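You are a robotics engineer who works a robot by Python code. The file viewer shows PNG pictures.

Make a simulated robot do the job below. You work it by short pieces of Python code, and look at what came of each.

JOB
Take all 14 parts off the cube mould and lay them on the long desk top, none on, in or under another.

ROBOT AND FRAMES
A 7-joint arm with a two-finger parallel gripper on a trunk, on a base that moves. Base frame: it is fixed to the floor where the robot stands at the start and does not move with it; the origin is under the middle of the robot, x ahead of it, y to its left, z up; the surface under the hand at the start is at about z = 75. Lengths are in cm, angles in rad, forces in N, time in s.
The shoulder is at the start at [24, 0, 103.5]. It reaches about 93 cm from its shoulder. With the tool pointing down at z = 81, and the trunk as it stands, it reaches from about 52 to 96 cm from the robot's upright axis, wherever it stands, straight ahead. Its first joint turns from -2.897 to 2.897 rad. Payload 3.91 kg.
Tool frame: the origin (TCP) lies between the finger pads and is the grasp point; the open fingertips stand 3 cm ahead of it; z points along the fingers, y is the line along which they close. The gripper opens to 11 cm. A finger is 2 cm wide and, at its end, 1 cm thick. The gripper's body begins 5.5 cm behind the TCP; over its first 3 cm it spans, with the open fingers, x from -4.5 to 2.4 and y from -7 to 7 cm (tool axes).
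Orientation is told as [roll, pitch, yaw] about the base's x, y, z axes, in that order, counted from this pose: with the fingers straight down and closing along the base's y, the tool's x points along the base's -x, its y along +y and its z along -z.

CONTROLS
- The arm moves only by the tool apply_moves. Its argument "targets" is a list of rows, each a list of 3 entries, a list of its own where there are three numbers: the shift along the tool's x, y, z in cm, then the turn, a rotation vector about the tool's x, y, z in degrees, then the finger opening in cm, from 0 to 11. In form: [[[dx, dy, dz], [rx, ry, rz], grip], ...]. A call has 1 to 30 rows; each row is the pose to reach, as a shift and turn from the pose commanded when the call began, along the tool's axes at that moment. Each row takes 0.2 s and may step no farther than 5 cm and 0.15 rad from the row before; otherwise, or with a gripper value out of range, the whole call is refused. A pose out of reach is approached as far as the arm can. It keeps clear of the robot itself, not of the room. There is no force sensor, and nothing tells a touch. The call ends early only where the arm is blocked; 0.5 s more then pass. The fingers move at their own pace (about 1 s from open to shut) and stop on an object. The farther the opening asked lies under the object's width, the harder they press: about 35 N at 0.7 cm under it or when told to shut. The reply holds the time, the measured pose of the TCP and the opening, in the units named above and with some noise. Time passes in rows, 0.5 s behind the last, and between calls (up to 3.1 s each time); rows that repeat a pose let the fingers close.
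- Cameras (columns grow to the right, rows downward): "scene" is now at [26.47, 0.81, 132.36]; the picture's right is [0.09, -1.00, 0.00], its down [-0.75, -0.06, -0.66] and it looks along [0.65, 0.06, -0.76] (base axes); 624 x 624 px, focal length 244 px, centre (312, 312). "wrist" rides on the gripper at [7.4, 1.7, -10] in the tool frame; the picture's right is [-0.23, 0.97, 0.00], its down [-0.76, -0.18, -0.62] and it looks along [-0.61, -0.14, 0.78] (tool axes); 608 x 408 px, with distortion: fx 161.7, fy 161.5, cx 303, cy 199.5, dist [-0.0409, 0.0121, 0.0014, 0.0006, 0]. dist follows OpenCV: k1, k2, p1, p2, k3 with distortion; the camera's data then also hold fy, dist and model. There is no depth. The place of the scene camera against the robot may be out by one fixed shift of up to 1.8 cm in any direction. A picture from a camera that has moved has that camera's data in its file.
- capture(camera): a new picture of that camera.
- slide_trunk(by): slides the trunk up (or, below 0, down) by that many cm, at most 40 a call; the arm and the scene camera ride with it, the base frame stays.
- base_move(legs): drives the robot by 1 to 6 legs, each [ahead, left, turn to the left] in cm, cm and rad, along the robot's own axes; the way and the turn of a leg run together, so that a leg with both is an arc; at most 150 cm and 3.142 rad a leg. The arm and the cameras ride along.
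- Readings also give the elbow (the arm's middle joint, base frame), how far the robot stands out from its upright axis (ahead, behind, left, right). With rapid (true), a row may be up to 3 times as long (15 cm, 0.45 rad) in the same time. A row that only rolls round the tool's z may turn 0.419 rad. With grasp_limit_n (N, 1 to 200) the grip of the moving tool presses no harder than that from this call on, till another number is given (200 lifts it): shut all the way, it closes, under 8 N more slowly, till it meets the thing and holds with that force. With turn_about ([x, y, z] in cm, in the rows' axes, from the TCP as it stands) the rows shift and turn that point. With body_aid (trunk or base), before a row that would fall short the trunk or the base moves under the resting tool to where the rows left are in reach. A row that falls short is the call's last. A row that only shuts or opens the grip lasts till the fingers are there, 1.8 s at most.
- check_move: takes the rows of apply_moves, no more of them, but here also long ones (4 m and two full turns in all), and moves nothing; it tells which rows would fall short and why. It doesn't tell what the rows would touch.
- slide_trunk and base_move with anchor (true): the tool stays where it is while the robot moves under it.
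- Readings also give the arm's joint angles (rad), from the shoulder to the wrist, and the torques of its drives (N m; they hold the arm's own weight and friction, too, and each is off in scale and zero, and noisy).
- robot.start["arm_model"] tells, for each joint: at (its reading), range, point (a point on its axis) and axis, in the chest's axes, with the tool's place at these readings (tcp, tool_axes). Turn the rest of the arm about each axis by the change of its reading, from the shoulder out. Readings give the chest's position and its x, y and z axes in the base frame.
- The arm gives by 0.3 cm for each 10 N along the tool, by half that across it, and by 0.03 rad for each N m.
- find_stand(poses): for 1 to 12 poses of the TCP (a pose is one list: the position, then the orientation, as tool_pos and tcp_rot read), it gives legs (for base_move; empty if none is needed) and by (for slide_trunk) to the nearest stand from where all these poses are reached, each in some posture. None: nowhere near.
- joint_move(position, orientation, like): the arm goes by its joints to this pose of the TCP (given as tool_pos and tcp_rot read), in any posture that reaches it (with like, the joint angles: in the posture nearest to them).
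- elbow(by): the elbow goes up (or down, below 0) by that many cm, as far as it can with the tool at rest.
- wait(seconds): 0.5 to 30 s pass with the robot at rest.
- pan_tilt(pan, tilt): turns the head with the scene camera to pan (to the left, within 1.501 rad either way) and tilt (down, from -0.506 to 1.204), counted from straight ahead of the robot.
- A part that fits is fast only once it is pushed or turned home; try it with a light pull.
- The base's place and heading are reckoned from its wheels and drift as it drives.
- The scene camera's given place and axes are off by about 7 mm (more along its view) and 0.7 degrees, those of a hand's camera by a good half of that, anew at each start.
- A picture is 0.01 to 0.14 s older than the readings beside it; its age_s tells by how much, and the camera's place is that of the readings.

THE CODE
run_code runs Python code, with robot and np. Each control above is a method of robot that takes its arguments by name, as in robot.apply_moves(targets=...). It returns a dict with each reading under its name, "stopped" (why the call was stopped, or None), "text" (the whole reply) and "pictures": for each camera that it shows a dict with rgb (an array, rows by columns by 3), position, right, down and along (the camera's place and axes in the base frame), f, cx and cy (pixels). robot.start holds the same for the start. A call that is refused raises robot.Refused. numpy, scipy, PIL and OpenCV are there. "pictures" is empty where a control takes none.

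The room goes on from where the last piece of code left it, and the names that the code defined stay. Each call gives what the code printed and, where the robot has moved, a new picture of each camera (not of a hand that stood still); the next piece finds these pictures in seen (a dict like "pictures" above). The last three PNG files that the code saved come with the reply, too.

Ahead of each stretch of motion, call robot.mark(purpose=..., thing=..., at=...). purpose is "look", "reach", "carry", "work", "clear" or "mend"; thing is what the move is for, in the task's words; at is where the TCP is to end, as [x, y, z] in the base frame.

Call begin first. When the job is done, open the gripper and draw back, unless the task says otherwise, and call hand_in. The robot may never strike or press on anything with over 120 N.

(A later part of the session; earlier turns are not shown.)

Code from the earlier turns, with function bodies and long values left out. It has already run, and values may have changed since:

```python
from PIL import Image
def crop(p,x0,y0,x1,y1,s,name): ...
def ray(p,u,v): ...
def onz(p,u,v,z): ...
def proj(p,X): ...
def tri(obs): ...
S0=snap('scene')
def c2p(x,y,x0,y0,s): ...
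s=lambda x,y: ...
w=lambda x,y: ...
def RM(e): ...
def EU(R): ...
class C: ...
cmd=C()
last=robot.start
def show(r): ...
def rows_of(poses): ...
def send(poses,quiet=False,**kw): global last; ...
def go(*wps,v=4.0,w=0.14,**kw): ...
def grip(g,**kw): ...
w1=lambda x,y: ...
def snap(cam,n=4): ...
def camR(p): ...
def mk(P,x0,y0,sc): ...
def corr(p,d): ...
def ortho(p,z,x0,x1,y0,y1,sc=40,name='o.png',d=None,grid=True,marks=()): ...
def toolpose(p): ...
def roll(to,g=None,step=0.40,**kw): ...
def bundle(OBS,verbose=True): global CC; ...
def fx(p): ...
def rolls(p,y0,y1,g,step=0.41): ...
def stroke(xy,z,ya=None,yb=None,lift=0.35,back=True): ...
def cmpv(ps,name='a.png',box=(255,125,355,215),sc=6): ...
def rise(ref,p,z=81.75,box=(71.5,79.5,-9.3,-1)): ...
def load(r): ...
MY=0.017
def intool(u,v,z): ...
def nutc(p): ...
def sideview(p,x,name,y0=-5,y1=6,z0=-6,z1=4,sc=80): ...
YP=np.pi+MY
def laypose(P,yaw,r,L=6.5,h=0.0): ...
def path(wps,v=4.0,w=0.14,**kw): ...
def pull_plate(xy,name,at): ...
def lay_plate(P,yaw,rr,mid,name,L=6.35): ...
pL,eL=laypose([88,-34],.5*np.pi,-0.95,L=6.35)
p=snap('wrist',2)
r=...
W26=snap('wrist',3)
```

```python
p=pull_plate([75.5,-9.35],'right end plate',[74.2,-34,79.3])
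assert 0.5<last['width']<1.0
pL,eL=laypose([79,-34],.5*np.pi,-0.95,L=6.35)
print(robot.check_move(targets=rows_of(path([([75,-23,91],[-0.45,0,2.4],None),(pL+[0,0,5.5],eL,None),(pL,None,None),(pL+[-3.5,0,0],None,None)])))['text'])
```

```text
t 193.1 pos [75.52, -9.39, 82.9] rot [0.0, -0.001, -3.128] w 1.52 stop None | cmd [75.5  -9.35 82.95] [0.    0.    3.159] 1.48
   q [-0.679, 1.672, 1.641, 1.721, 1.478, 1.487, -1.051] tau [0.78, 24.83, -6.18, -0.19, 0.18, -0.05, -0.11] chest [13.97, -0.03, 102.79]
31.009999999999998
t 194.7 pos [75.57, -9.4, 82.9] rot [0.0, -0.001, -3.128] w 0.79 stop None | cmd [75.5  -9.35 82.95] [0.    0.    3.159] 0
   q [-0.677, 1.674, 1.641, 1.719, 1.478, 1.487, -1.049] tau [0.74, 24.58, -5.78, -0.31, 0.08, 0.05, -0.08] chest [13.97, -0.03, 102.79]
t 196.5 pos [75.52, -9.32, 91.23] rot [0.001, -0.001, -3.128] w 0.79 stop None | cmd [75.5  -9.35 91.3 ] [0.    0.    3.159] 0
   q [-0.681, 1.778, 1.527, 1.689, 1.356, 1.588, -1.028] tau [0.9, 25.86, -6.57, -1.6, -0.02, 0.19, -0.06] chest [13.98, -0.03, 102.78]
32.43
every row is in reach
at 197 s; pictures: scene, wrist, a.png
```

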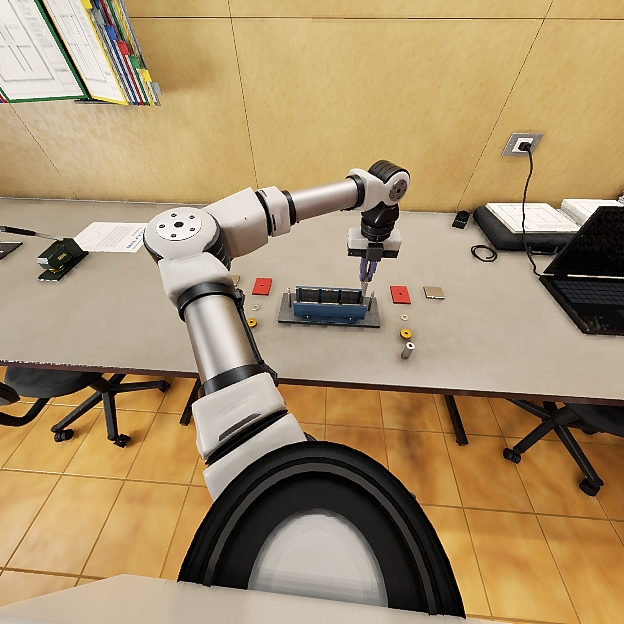

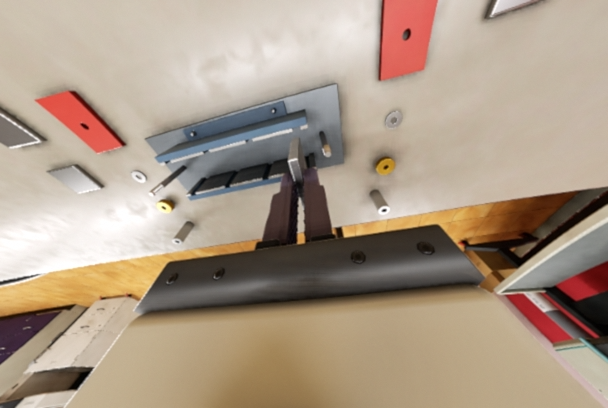

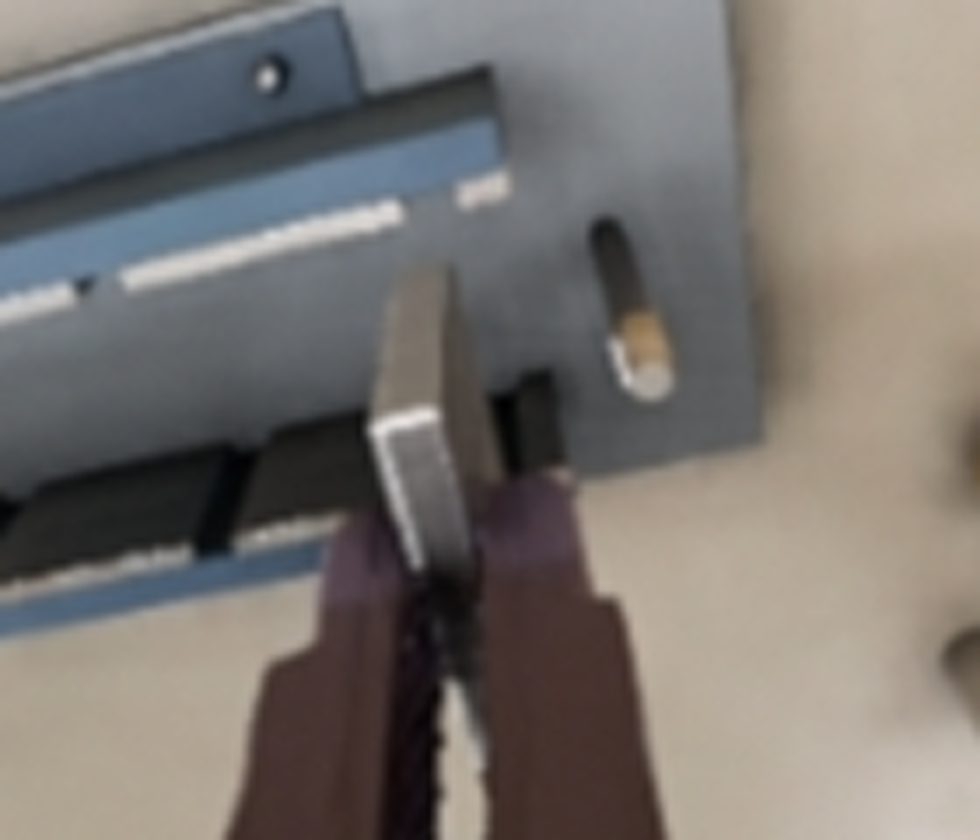

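```python
lay_plate([79,-34],.5*np.pi,-0.95,([75,-23,91],[-0.45,0,2.4],None),'right end plate')
crop(snap('wrist',2),250,90,370,220,5,'a.png')
```

```text
t 200.5 pos [74.08, -34.09, 79.36] rot [-0.946, -0.001, 1.574] w 0.79 stop None | cmd [ 74.07 -34.    79.29] [-0.95   0.     1.571] 0
   q [-0.003, 1.806, 2.079, 1.845, 2.405, 1.391, -0.545] tau [0.85, 27.32, -5.47, -1.24, 1.23, 0.88, -0.08] chest [13.98, -0.03, 102.78]
32.79 [59.45, -2.74, 109.57]
t 202.6 pos [70.51, -34.11, 79.13] rot [-0.946, -0.001, 1.573] w 2.48 stop None | cmd [ 70.57 -34.    79.34] [-0.95   0.     1.571] 2.5
   q [0.009, 1.808, 2.068, 1.932, 2.402, 1.47, -0.602] tau [0.91, 23.92, -4.68, -1.18, 0.99, 0.97, -0.1] chest [13.97, -0.03, 102.79]
28.6
at 203 s; pictures: scene, wrist, a.png
```

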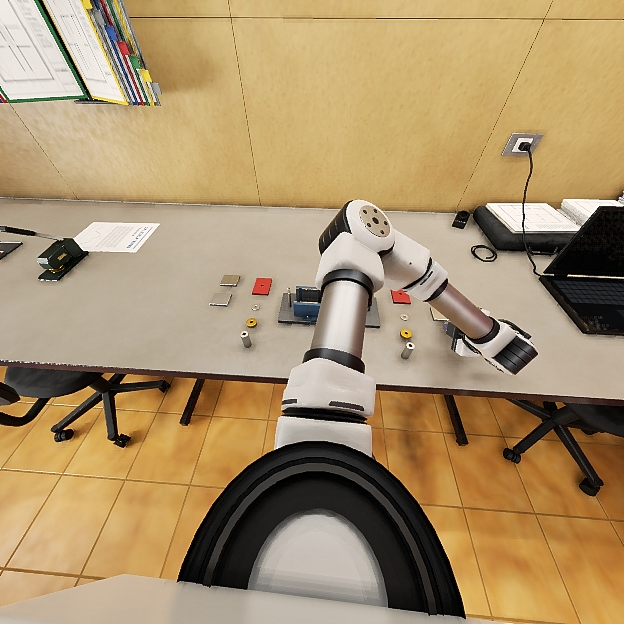

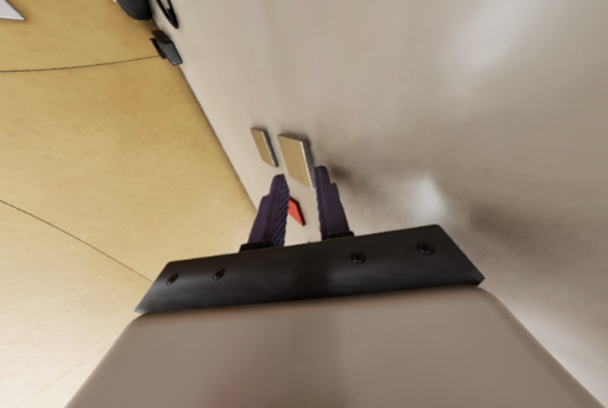

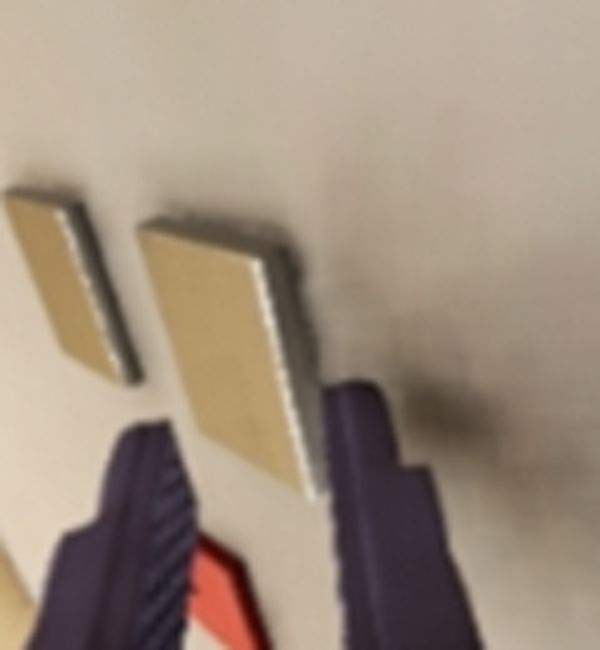

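```python
YW=np.pi/2+MY
robot.mark(purpose='reach',thing='front side wall',at=[72.25,-0.7,81.8])
r=go((cmd.p+[0,0,6],None,None,3),([71.5,-20,89.5],[-0.4,0,YW],3.2),([72.25,-2,89],[0,0,YW],None),([72.25,-0.7,85.3],None,None,2.5));print(r['elbow'])
W27=snap('wrist',3);print(toolpose(W27),last['width']);_=ortho(W27,81.45,68,83,-16,12,45,'b.png')
```

```text
t 205.7 pos [72.31, -0.76, 85.09] rot [-0.001, -0.002, 1.588] w 3.16 stop None | cmd [72.25 -0.7  85.3 ] [0.    0.    1.588] 3.2
   q [-0.922, 1.758, 1.634, 1.874, 1.41, 1.456, 0.618] tau [0.62, 22.32, -5.48, -0.41, 0.15, -0.04, -0.16] chest [13.97, -0.04, 102.76]
[47.97, 26.09, 109.73]
(array([72.2 , -0.56, 85.15]), array([-4.0000e-04, -1.2000e-03,  1.5885e+00])) 3.16
at 206 s; pictures: scene, wrist, b.png
```

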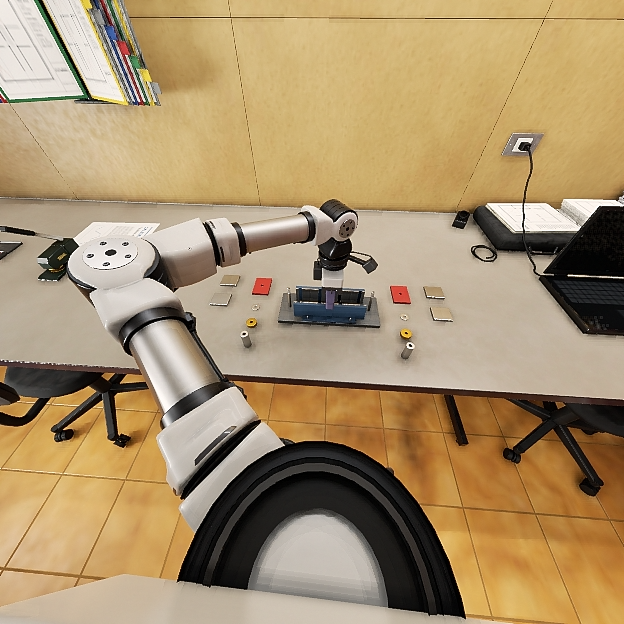

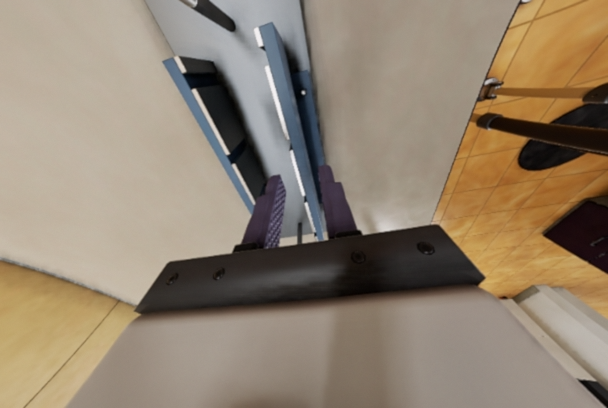

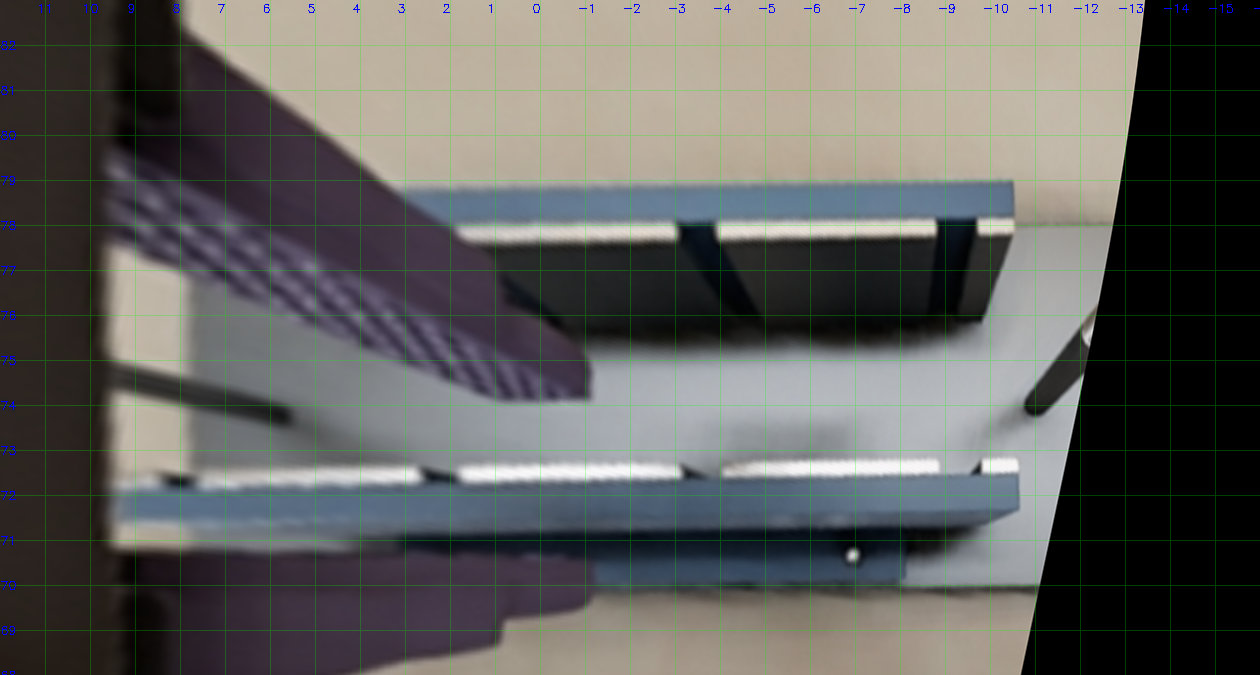

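```python
r=go(([72.15,-0.7,81.8],None,None,1.6));print(load(r))
r=grip(0,grasp_limit_n=60)
robot.mark(purpose='carry',thing='front side wall',at=[63,-0.7,80.6])
r=go(([72.15,-0.7,83.0],None,None,0.6));print(load(r))
p=snap('wrist',2);print(toolpose(p));crop(p,200,0,380,240,4,'a.png');S=snap('scene');crop(S,265,260,395,345,8,'b.png')
```

```text
t 206.7 pos [72.07, -0.75, 81.84] rot [-0.002, -0.002, 1.588] w 3.16 stop None | cmd [72.15 -0.7  81.8 ] [0.    0.    1.588] 3.2
   q [-0.918, 1.717, 1.691, 1.885, 1.468, 1.412, 0.604] tau [1.16, 22.44, -5.43, -0.29, 0.15, 0.01, -0.14] chest [13.97, -0.03, 102.76]
27.87
t 207.4 pos [72.11, -0.75, 81.82] rot [-0.002, -0.002, 1.588] w 1.19 stop None | cmd [72.15 -0.7  81.8 ] [0.    0.    1.588] 0
   q [-0.918, 1.717, 1.691, 1.885, 1.468, 1.412, 0.604] tau [0.92, 22.24, -5.62, 0.12, -0.04, 0.26, -0.11] chest [13.98, -0.03, 102.76]
t 208.5 pos [72.02, -0.68, 82.93] rot [-0.001, -0.002, 1.586] w 1.19 stop None | cmd [72.15 -0.7  83.  ] [0.    0.    1.588] 0
   q [-0.92, 1.735, 1.67, 1.885, 1.445, 1.428, 0.606] tau [0.91, 25.86, -8.21, -0.79, 0.24, 0.01, -0.13] chest [14.0, -0.04, 102.75]
34.07
(array([72.02, -0.73, 82.97]), array([ 1.0000e-03, -2.3000e-03,  1.5873e+00]))
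at 208 s; pictures: scene, wrist, a.png, b.png
```

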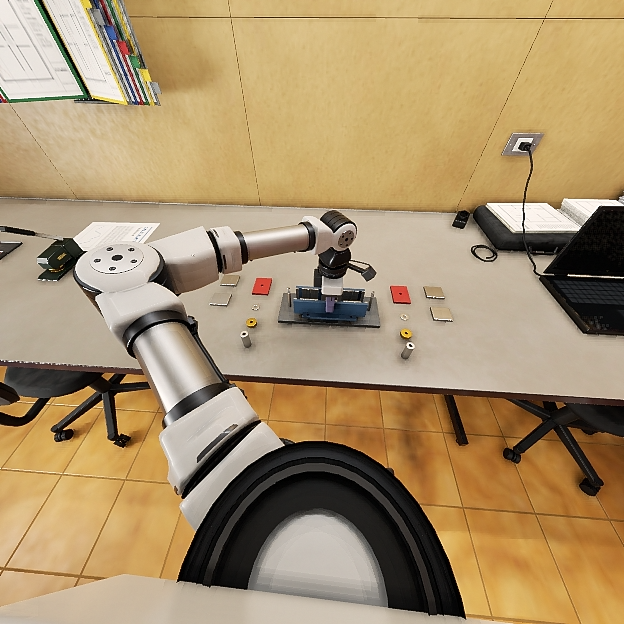

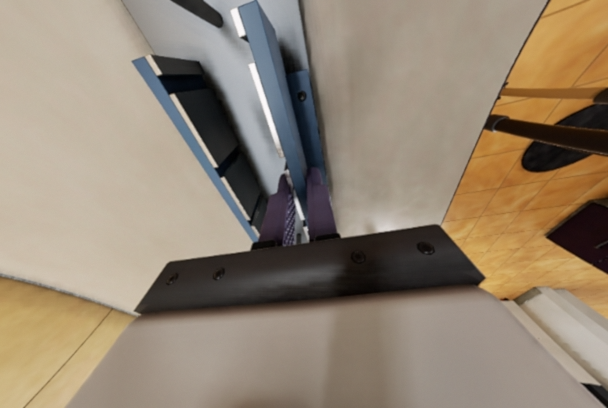

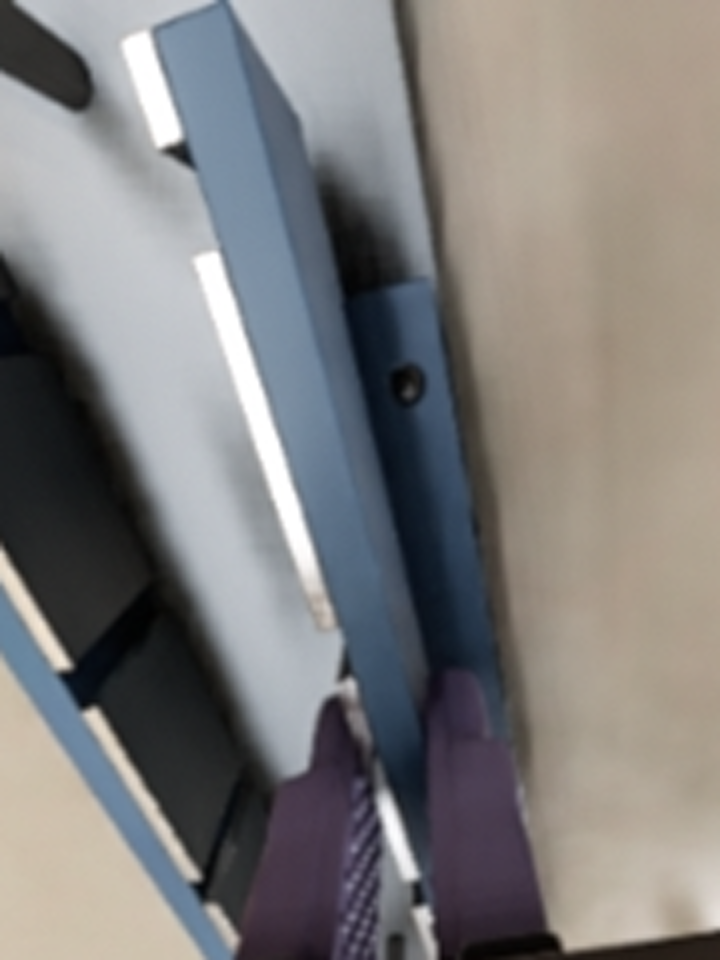

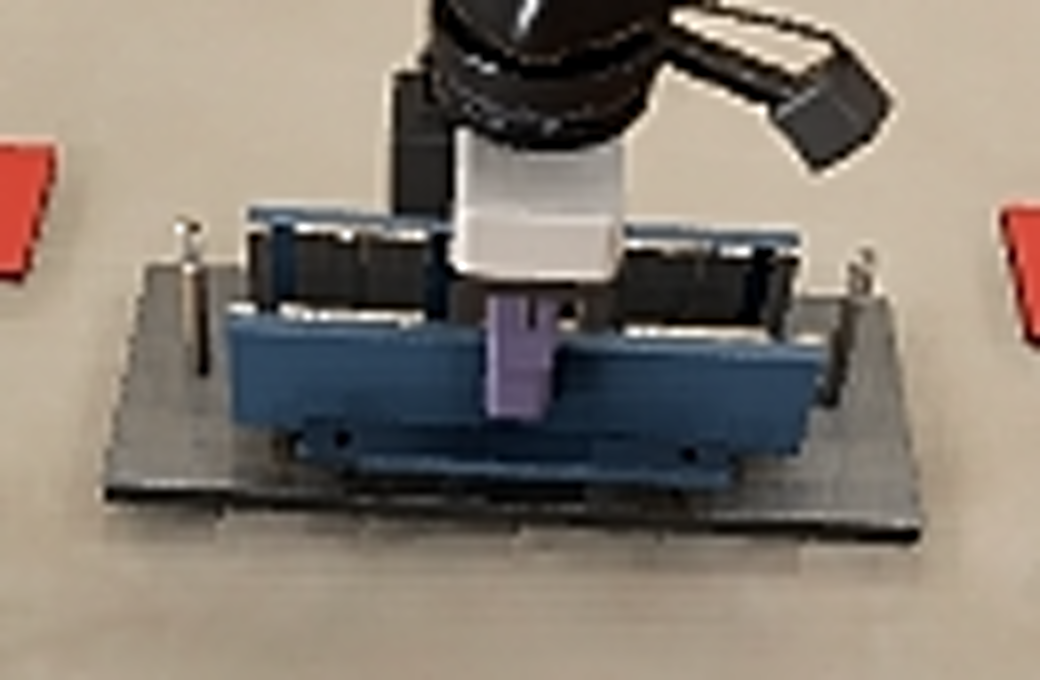

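```python
r=go(([72.15,-0.7,85],None,None,1.3),([63.5,-0.7,84.5],None,None,3),([63,-0.7,82],None,None,2),([63,-0.7,80.55],None,None,0.8));print(load(r))
robot.mark(purpose='clear',thing='front side wall',at=[63,-0.7,86])
r=grip(3.2);print(load(r))
robot.mark(purpose='reach',thing='rear side wall',at=[78.4,-0.7,81.8])
r=go(([63,-0.7,85],None,None,2.5),([65,-0.7,87],None,None),([78.4,-0.7,87],None,None),([78.4,-0.7,85.3],None,None,2))
W28=snap('wrist',3);print(toolpose(W28),last['width']);_=ortho(W28,81.45,68,83,-16,12,45,'b.png')
```

```text
t 210.6 pos [62.88, -0.61, 80.43] rot [-0.002, -0.002, 1.588] w 1.19 stop None | cmd [63.   -0.7  80.55] [0.    0.    1.588] 0
   q [-1.068, 1.717, 1.7, 2.201, 1.529, 1.379, 0.435] tau [1.27, 21.62, -7.35, -0.55, 0.07, 0.04, -0.04] chest [14.0, -0.01, 102.93]
28.97
t 211.4 pos [62.97, -0.66, 80.54] rot [-0.002, -0.002, 1.588] w 3.19 stop None | cmd [63.   -0.7  80.55] [0.    0.    1.588] 3.2
   q [-1.066, 1.719, 1.7, 2.199, 1.527, 1.381, 0.435] tau [0.85, 19.58, -5.03, 0.03, 0.06, 0.07, -0.11] chest [13.96, -0.01, 102.95]
24.61
t 213.3 pos [78.35, -0.79, 85.28] rot [-0.001, 0.0, 1.588] w 3.19 stop None | cmd [78.4 -0.7 85.3] [0.    0.    1.588] 3.2
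   q [-0.801, 1.735, 1.649, 1.634, 1.412, 1.484, 0.735] tau [0.45, 24.36, -5.79, -0.54, 0.13, 0.02, -0.15] chest [13.95, -0.01, 102.94]
(array([78.4 , -0.61, 85.3 ]), array([ 0.0017, -0.0025,  1.5872])) 3.19
at 213 s; pictures: scene, wrist, b.png
```

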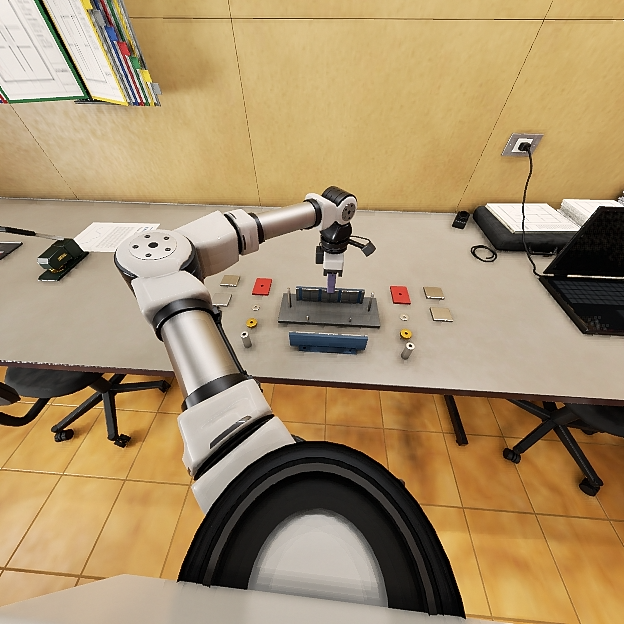

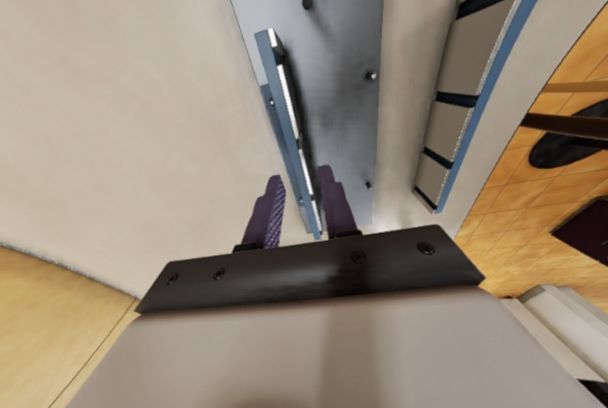

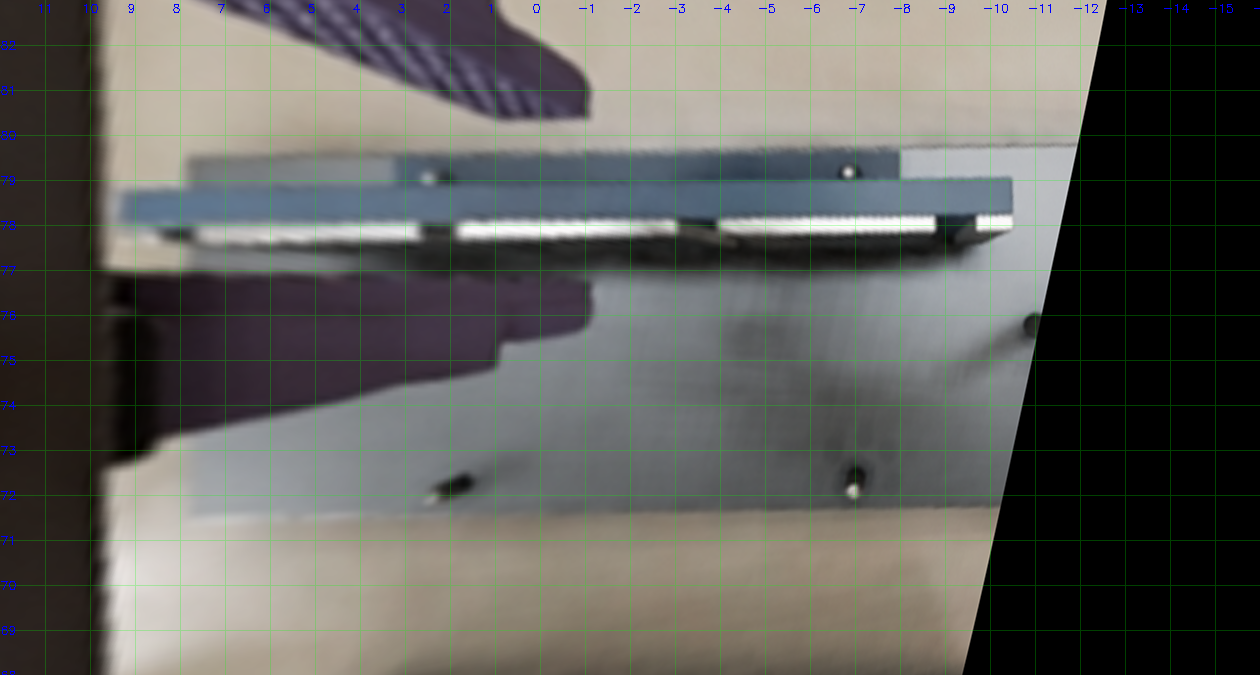

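```python
r=go(([78.33,-0.7,81.8],None,None,1.6));l0=load(r)
r=grip(0,grasp_limit_n=60)
robot.mark(purpose='carry',thing='rear side wall',at=[87,-0.7,80.55])
r=go(([78.33,-0.7,83.0],None,None,0.6),([78.33,-0.7,85],None,None,1.3));print(l0,load(r))
assert load(r)-l0<11 and 1.0<r['width']<1.4
r=go(([86.5,-0.7,84.5],None,None,3),([87,-0.7,82],None,None,2),([87,-0.7,80.5],None,None,0.8));print(load(r))
p=snap('wrist',2);S=snap('scene');crop(S,255,240,405,365,7,'b.png')
```

```text
t 214.3 pos [78.21, -0.64, 81.84] rot [-0.002, -0.002, 1.588] w 3.19 stop None | cmd [78.33 -0.7  81.8 ] [0.    0.    1.588] 3.2
   q [-0.801, 1.691, 1.698, 1.644, 1.461, 1.436, 0.724] tau [0.7, 24.8, -5.87, -0.81, 0.11, -0.05, 0.0] chest [13.95, -0.01, 102.94]
t 215.0 pos [78.27, -0.68, 81.77] rot [-0.003, -0.001, 1.589] w 1.18 stop None | cmd [78.33 -0.7  81.8 ] [0.    0.    1.588] 0
   q [-0.799, 1.691, 1.696, 1.644, 1.463, 1.435, 0.724] tau [0.75, 24.89, -5.54, 0.51, -0.3, 0.53, -0.1] chest [13.96, -0.01, 102.94]
t 216.5 pos [78.32, -0.69, 85.02] rot [0.001, -0.002, 1.588] w 1.18 stop None | cmd [78.33 -0.7  85.  ] [0.    0.    1.588] 0
   q [-0.803, 1.731, 1.655, 1.639, 1.415, 1.477, 0.733] tau [0.67, 30.42, -8.44, -1.33, 0.25, -0.07, -0.11] chest [14.01, -0.01, 102.93]
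30.67 38.86
t 218.9 pos [86.93, -0.69, 80.72] rot [0.001, -0.002, 1.588] w 1.18 stop None | cmd [87.  -0.7 80.5] [0.    0.    1.588] 0
   q [-0.593, 1.641, 1.717, 1.225, 1.457, 1.457, 0.934] tau [1.18, 36.83, -7.58, -0.94, 0.07, 0.13, -0.09] chest [14.01, -0.01, 102.93]
44.41
at 219 s; pictures: scene, wrist, b.png
```

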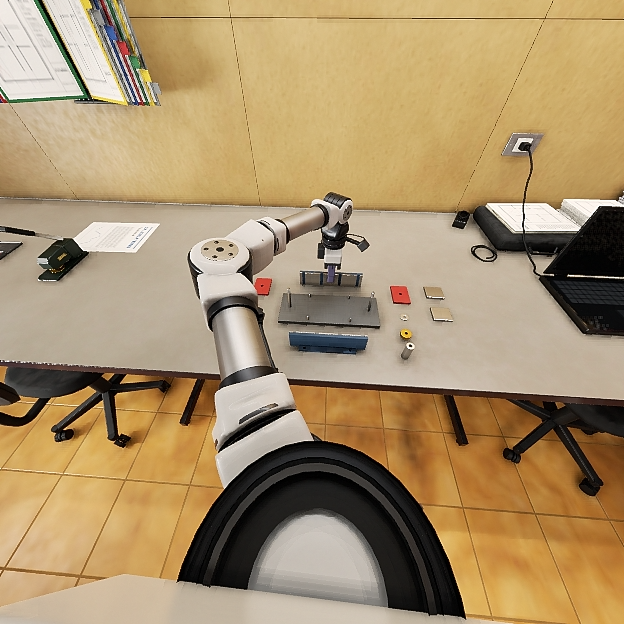

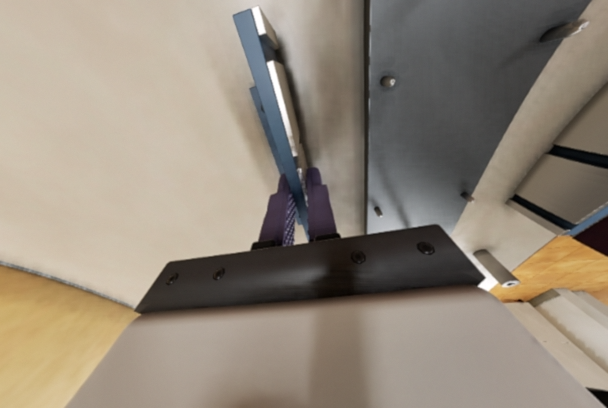

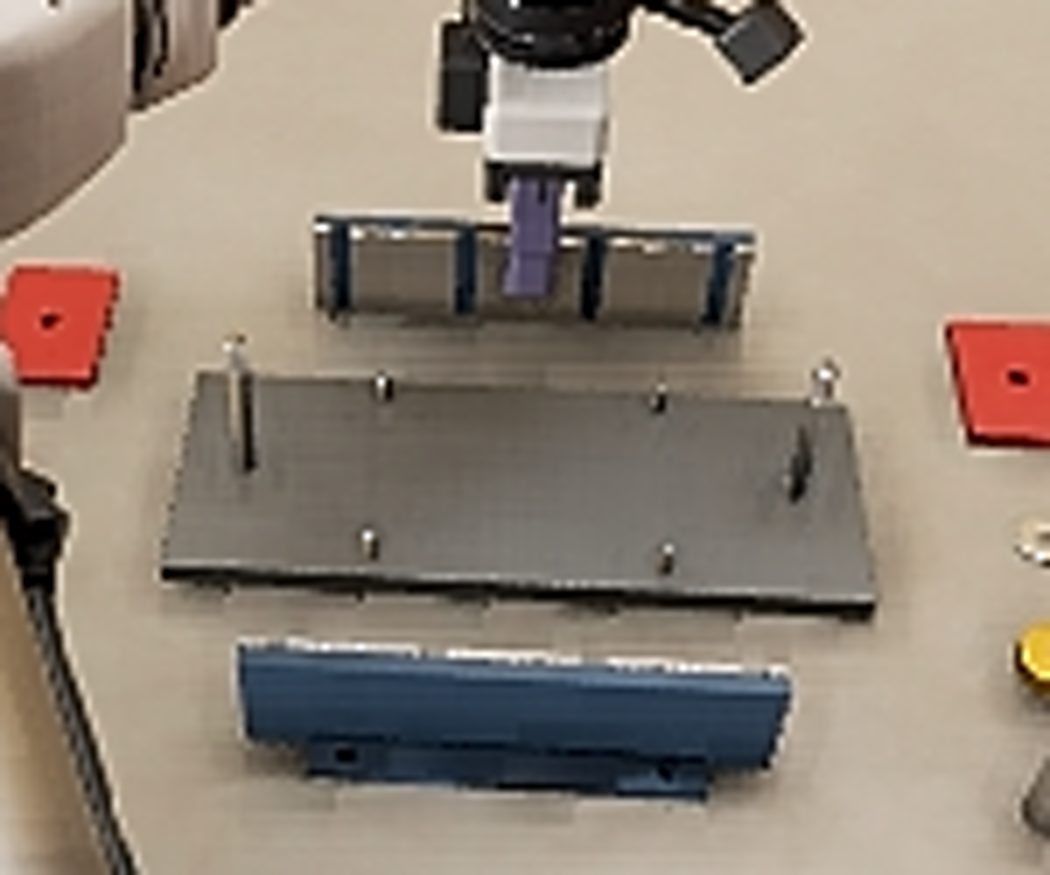

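```python
robot.mark(purpose='clear',thing='rear side wall',at=[66,-4,108])
grip(4.5)
r=go(([87,-0.7,87],None,None,2.5),([84,-1,93],None,11),([66,-4,108],None,None))
SF=snap('scene',6);WF=snap('wrist',3);crop(SF,195,250,470,375,5,'a.png')
Image.fromarray(np.hstack([S0['rgb'],SF['rgb']])).save('b.png')
```

```text
t 220.4 pos [86.98, -0.68, 80.52] rot [0.001, -0.002, 1.586] w 4.49 stop None | cmd [87.  -0.7 80.5] [0.    0.    1.588] 4.5
   q [-0.592, 1.637, 1.719, 1.22, 1.457, 1.456, 0.937] tau [1.23, 29.7, -5.11, -0.49, 0.11, 0.04, -0.08] chest [13.96, -0.01, 102.94]
t 223.0 pos [65.91, -4.11, 108.06] rot [0.003, -0.002, 1.586] w 11.02 stop None | cmd [ 66.  -4. 108.] [0.    0.    1.588] 11
   q [-0.963, 2.047, 1.222, 1.834, 1.012, 1.747, 0.548] tau [0.7, 18.8, -4.74, -2.73, 0.16, -0.05, -0.14] chest [13.96, -0.01, 102.94]
at 223 s; pictures: scene, wrist, a.png, b.png
```

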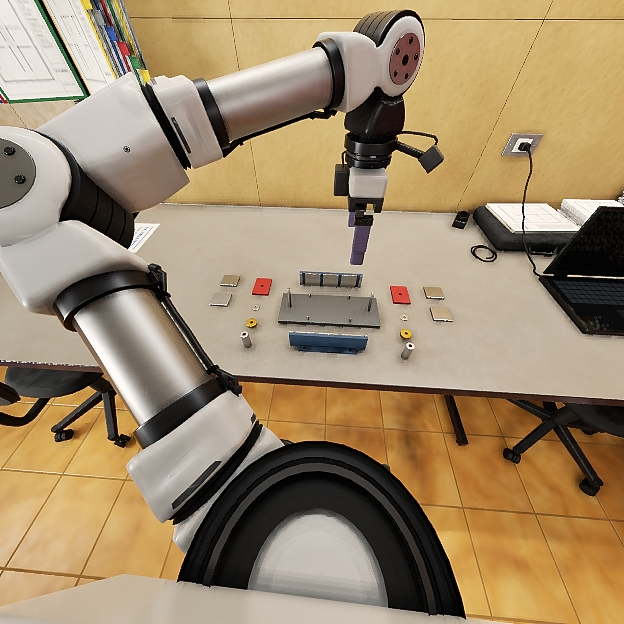

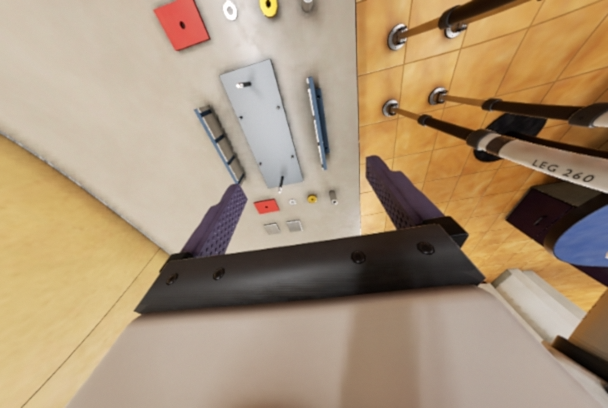

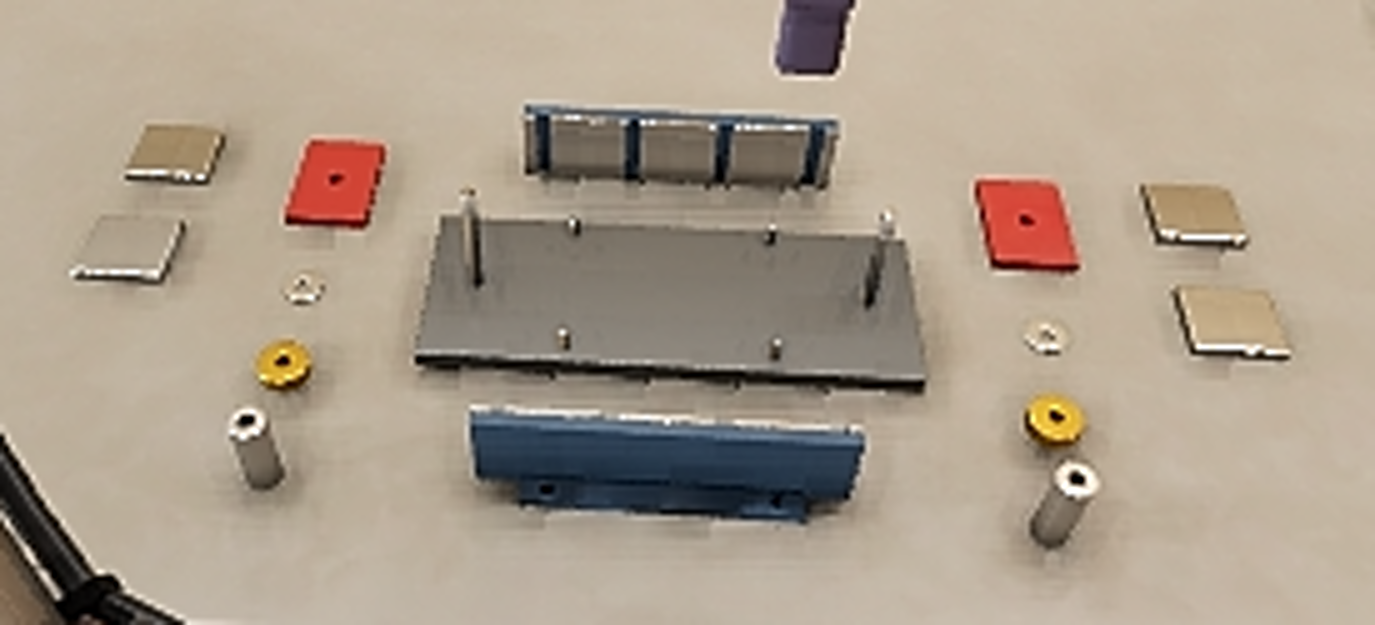

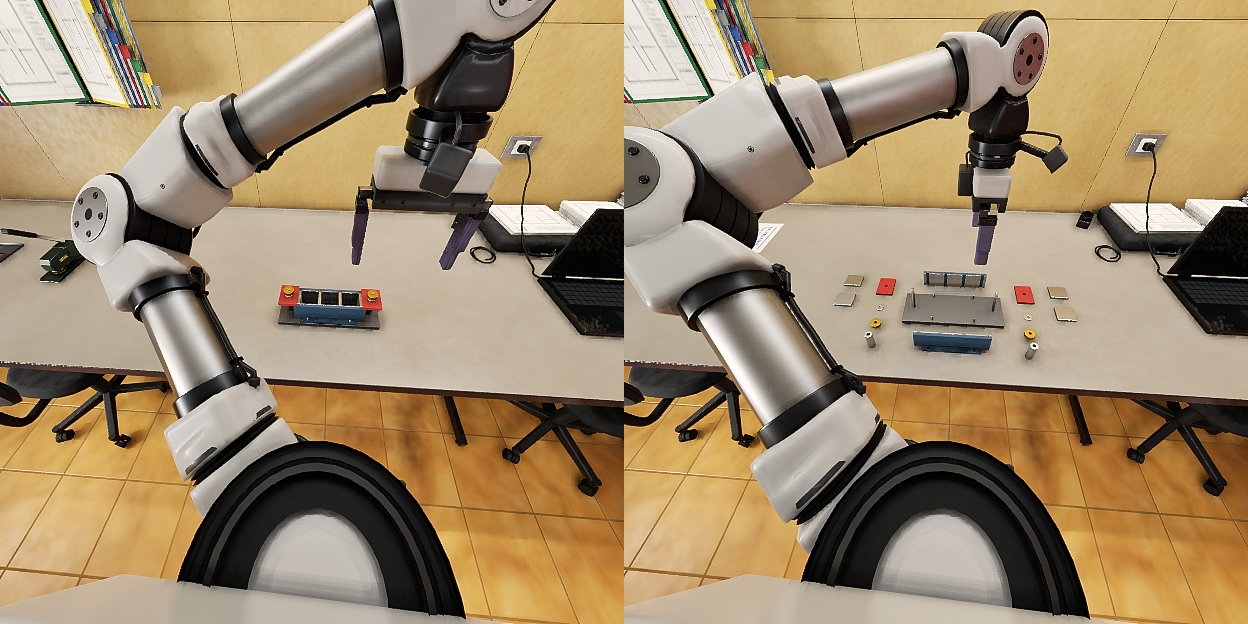

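Request:
hand_in()

```text
Handed in.
```

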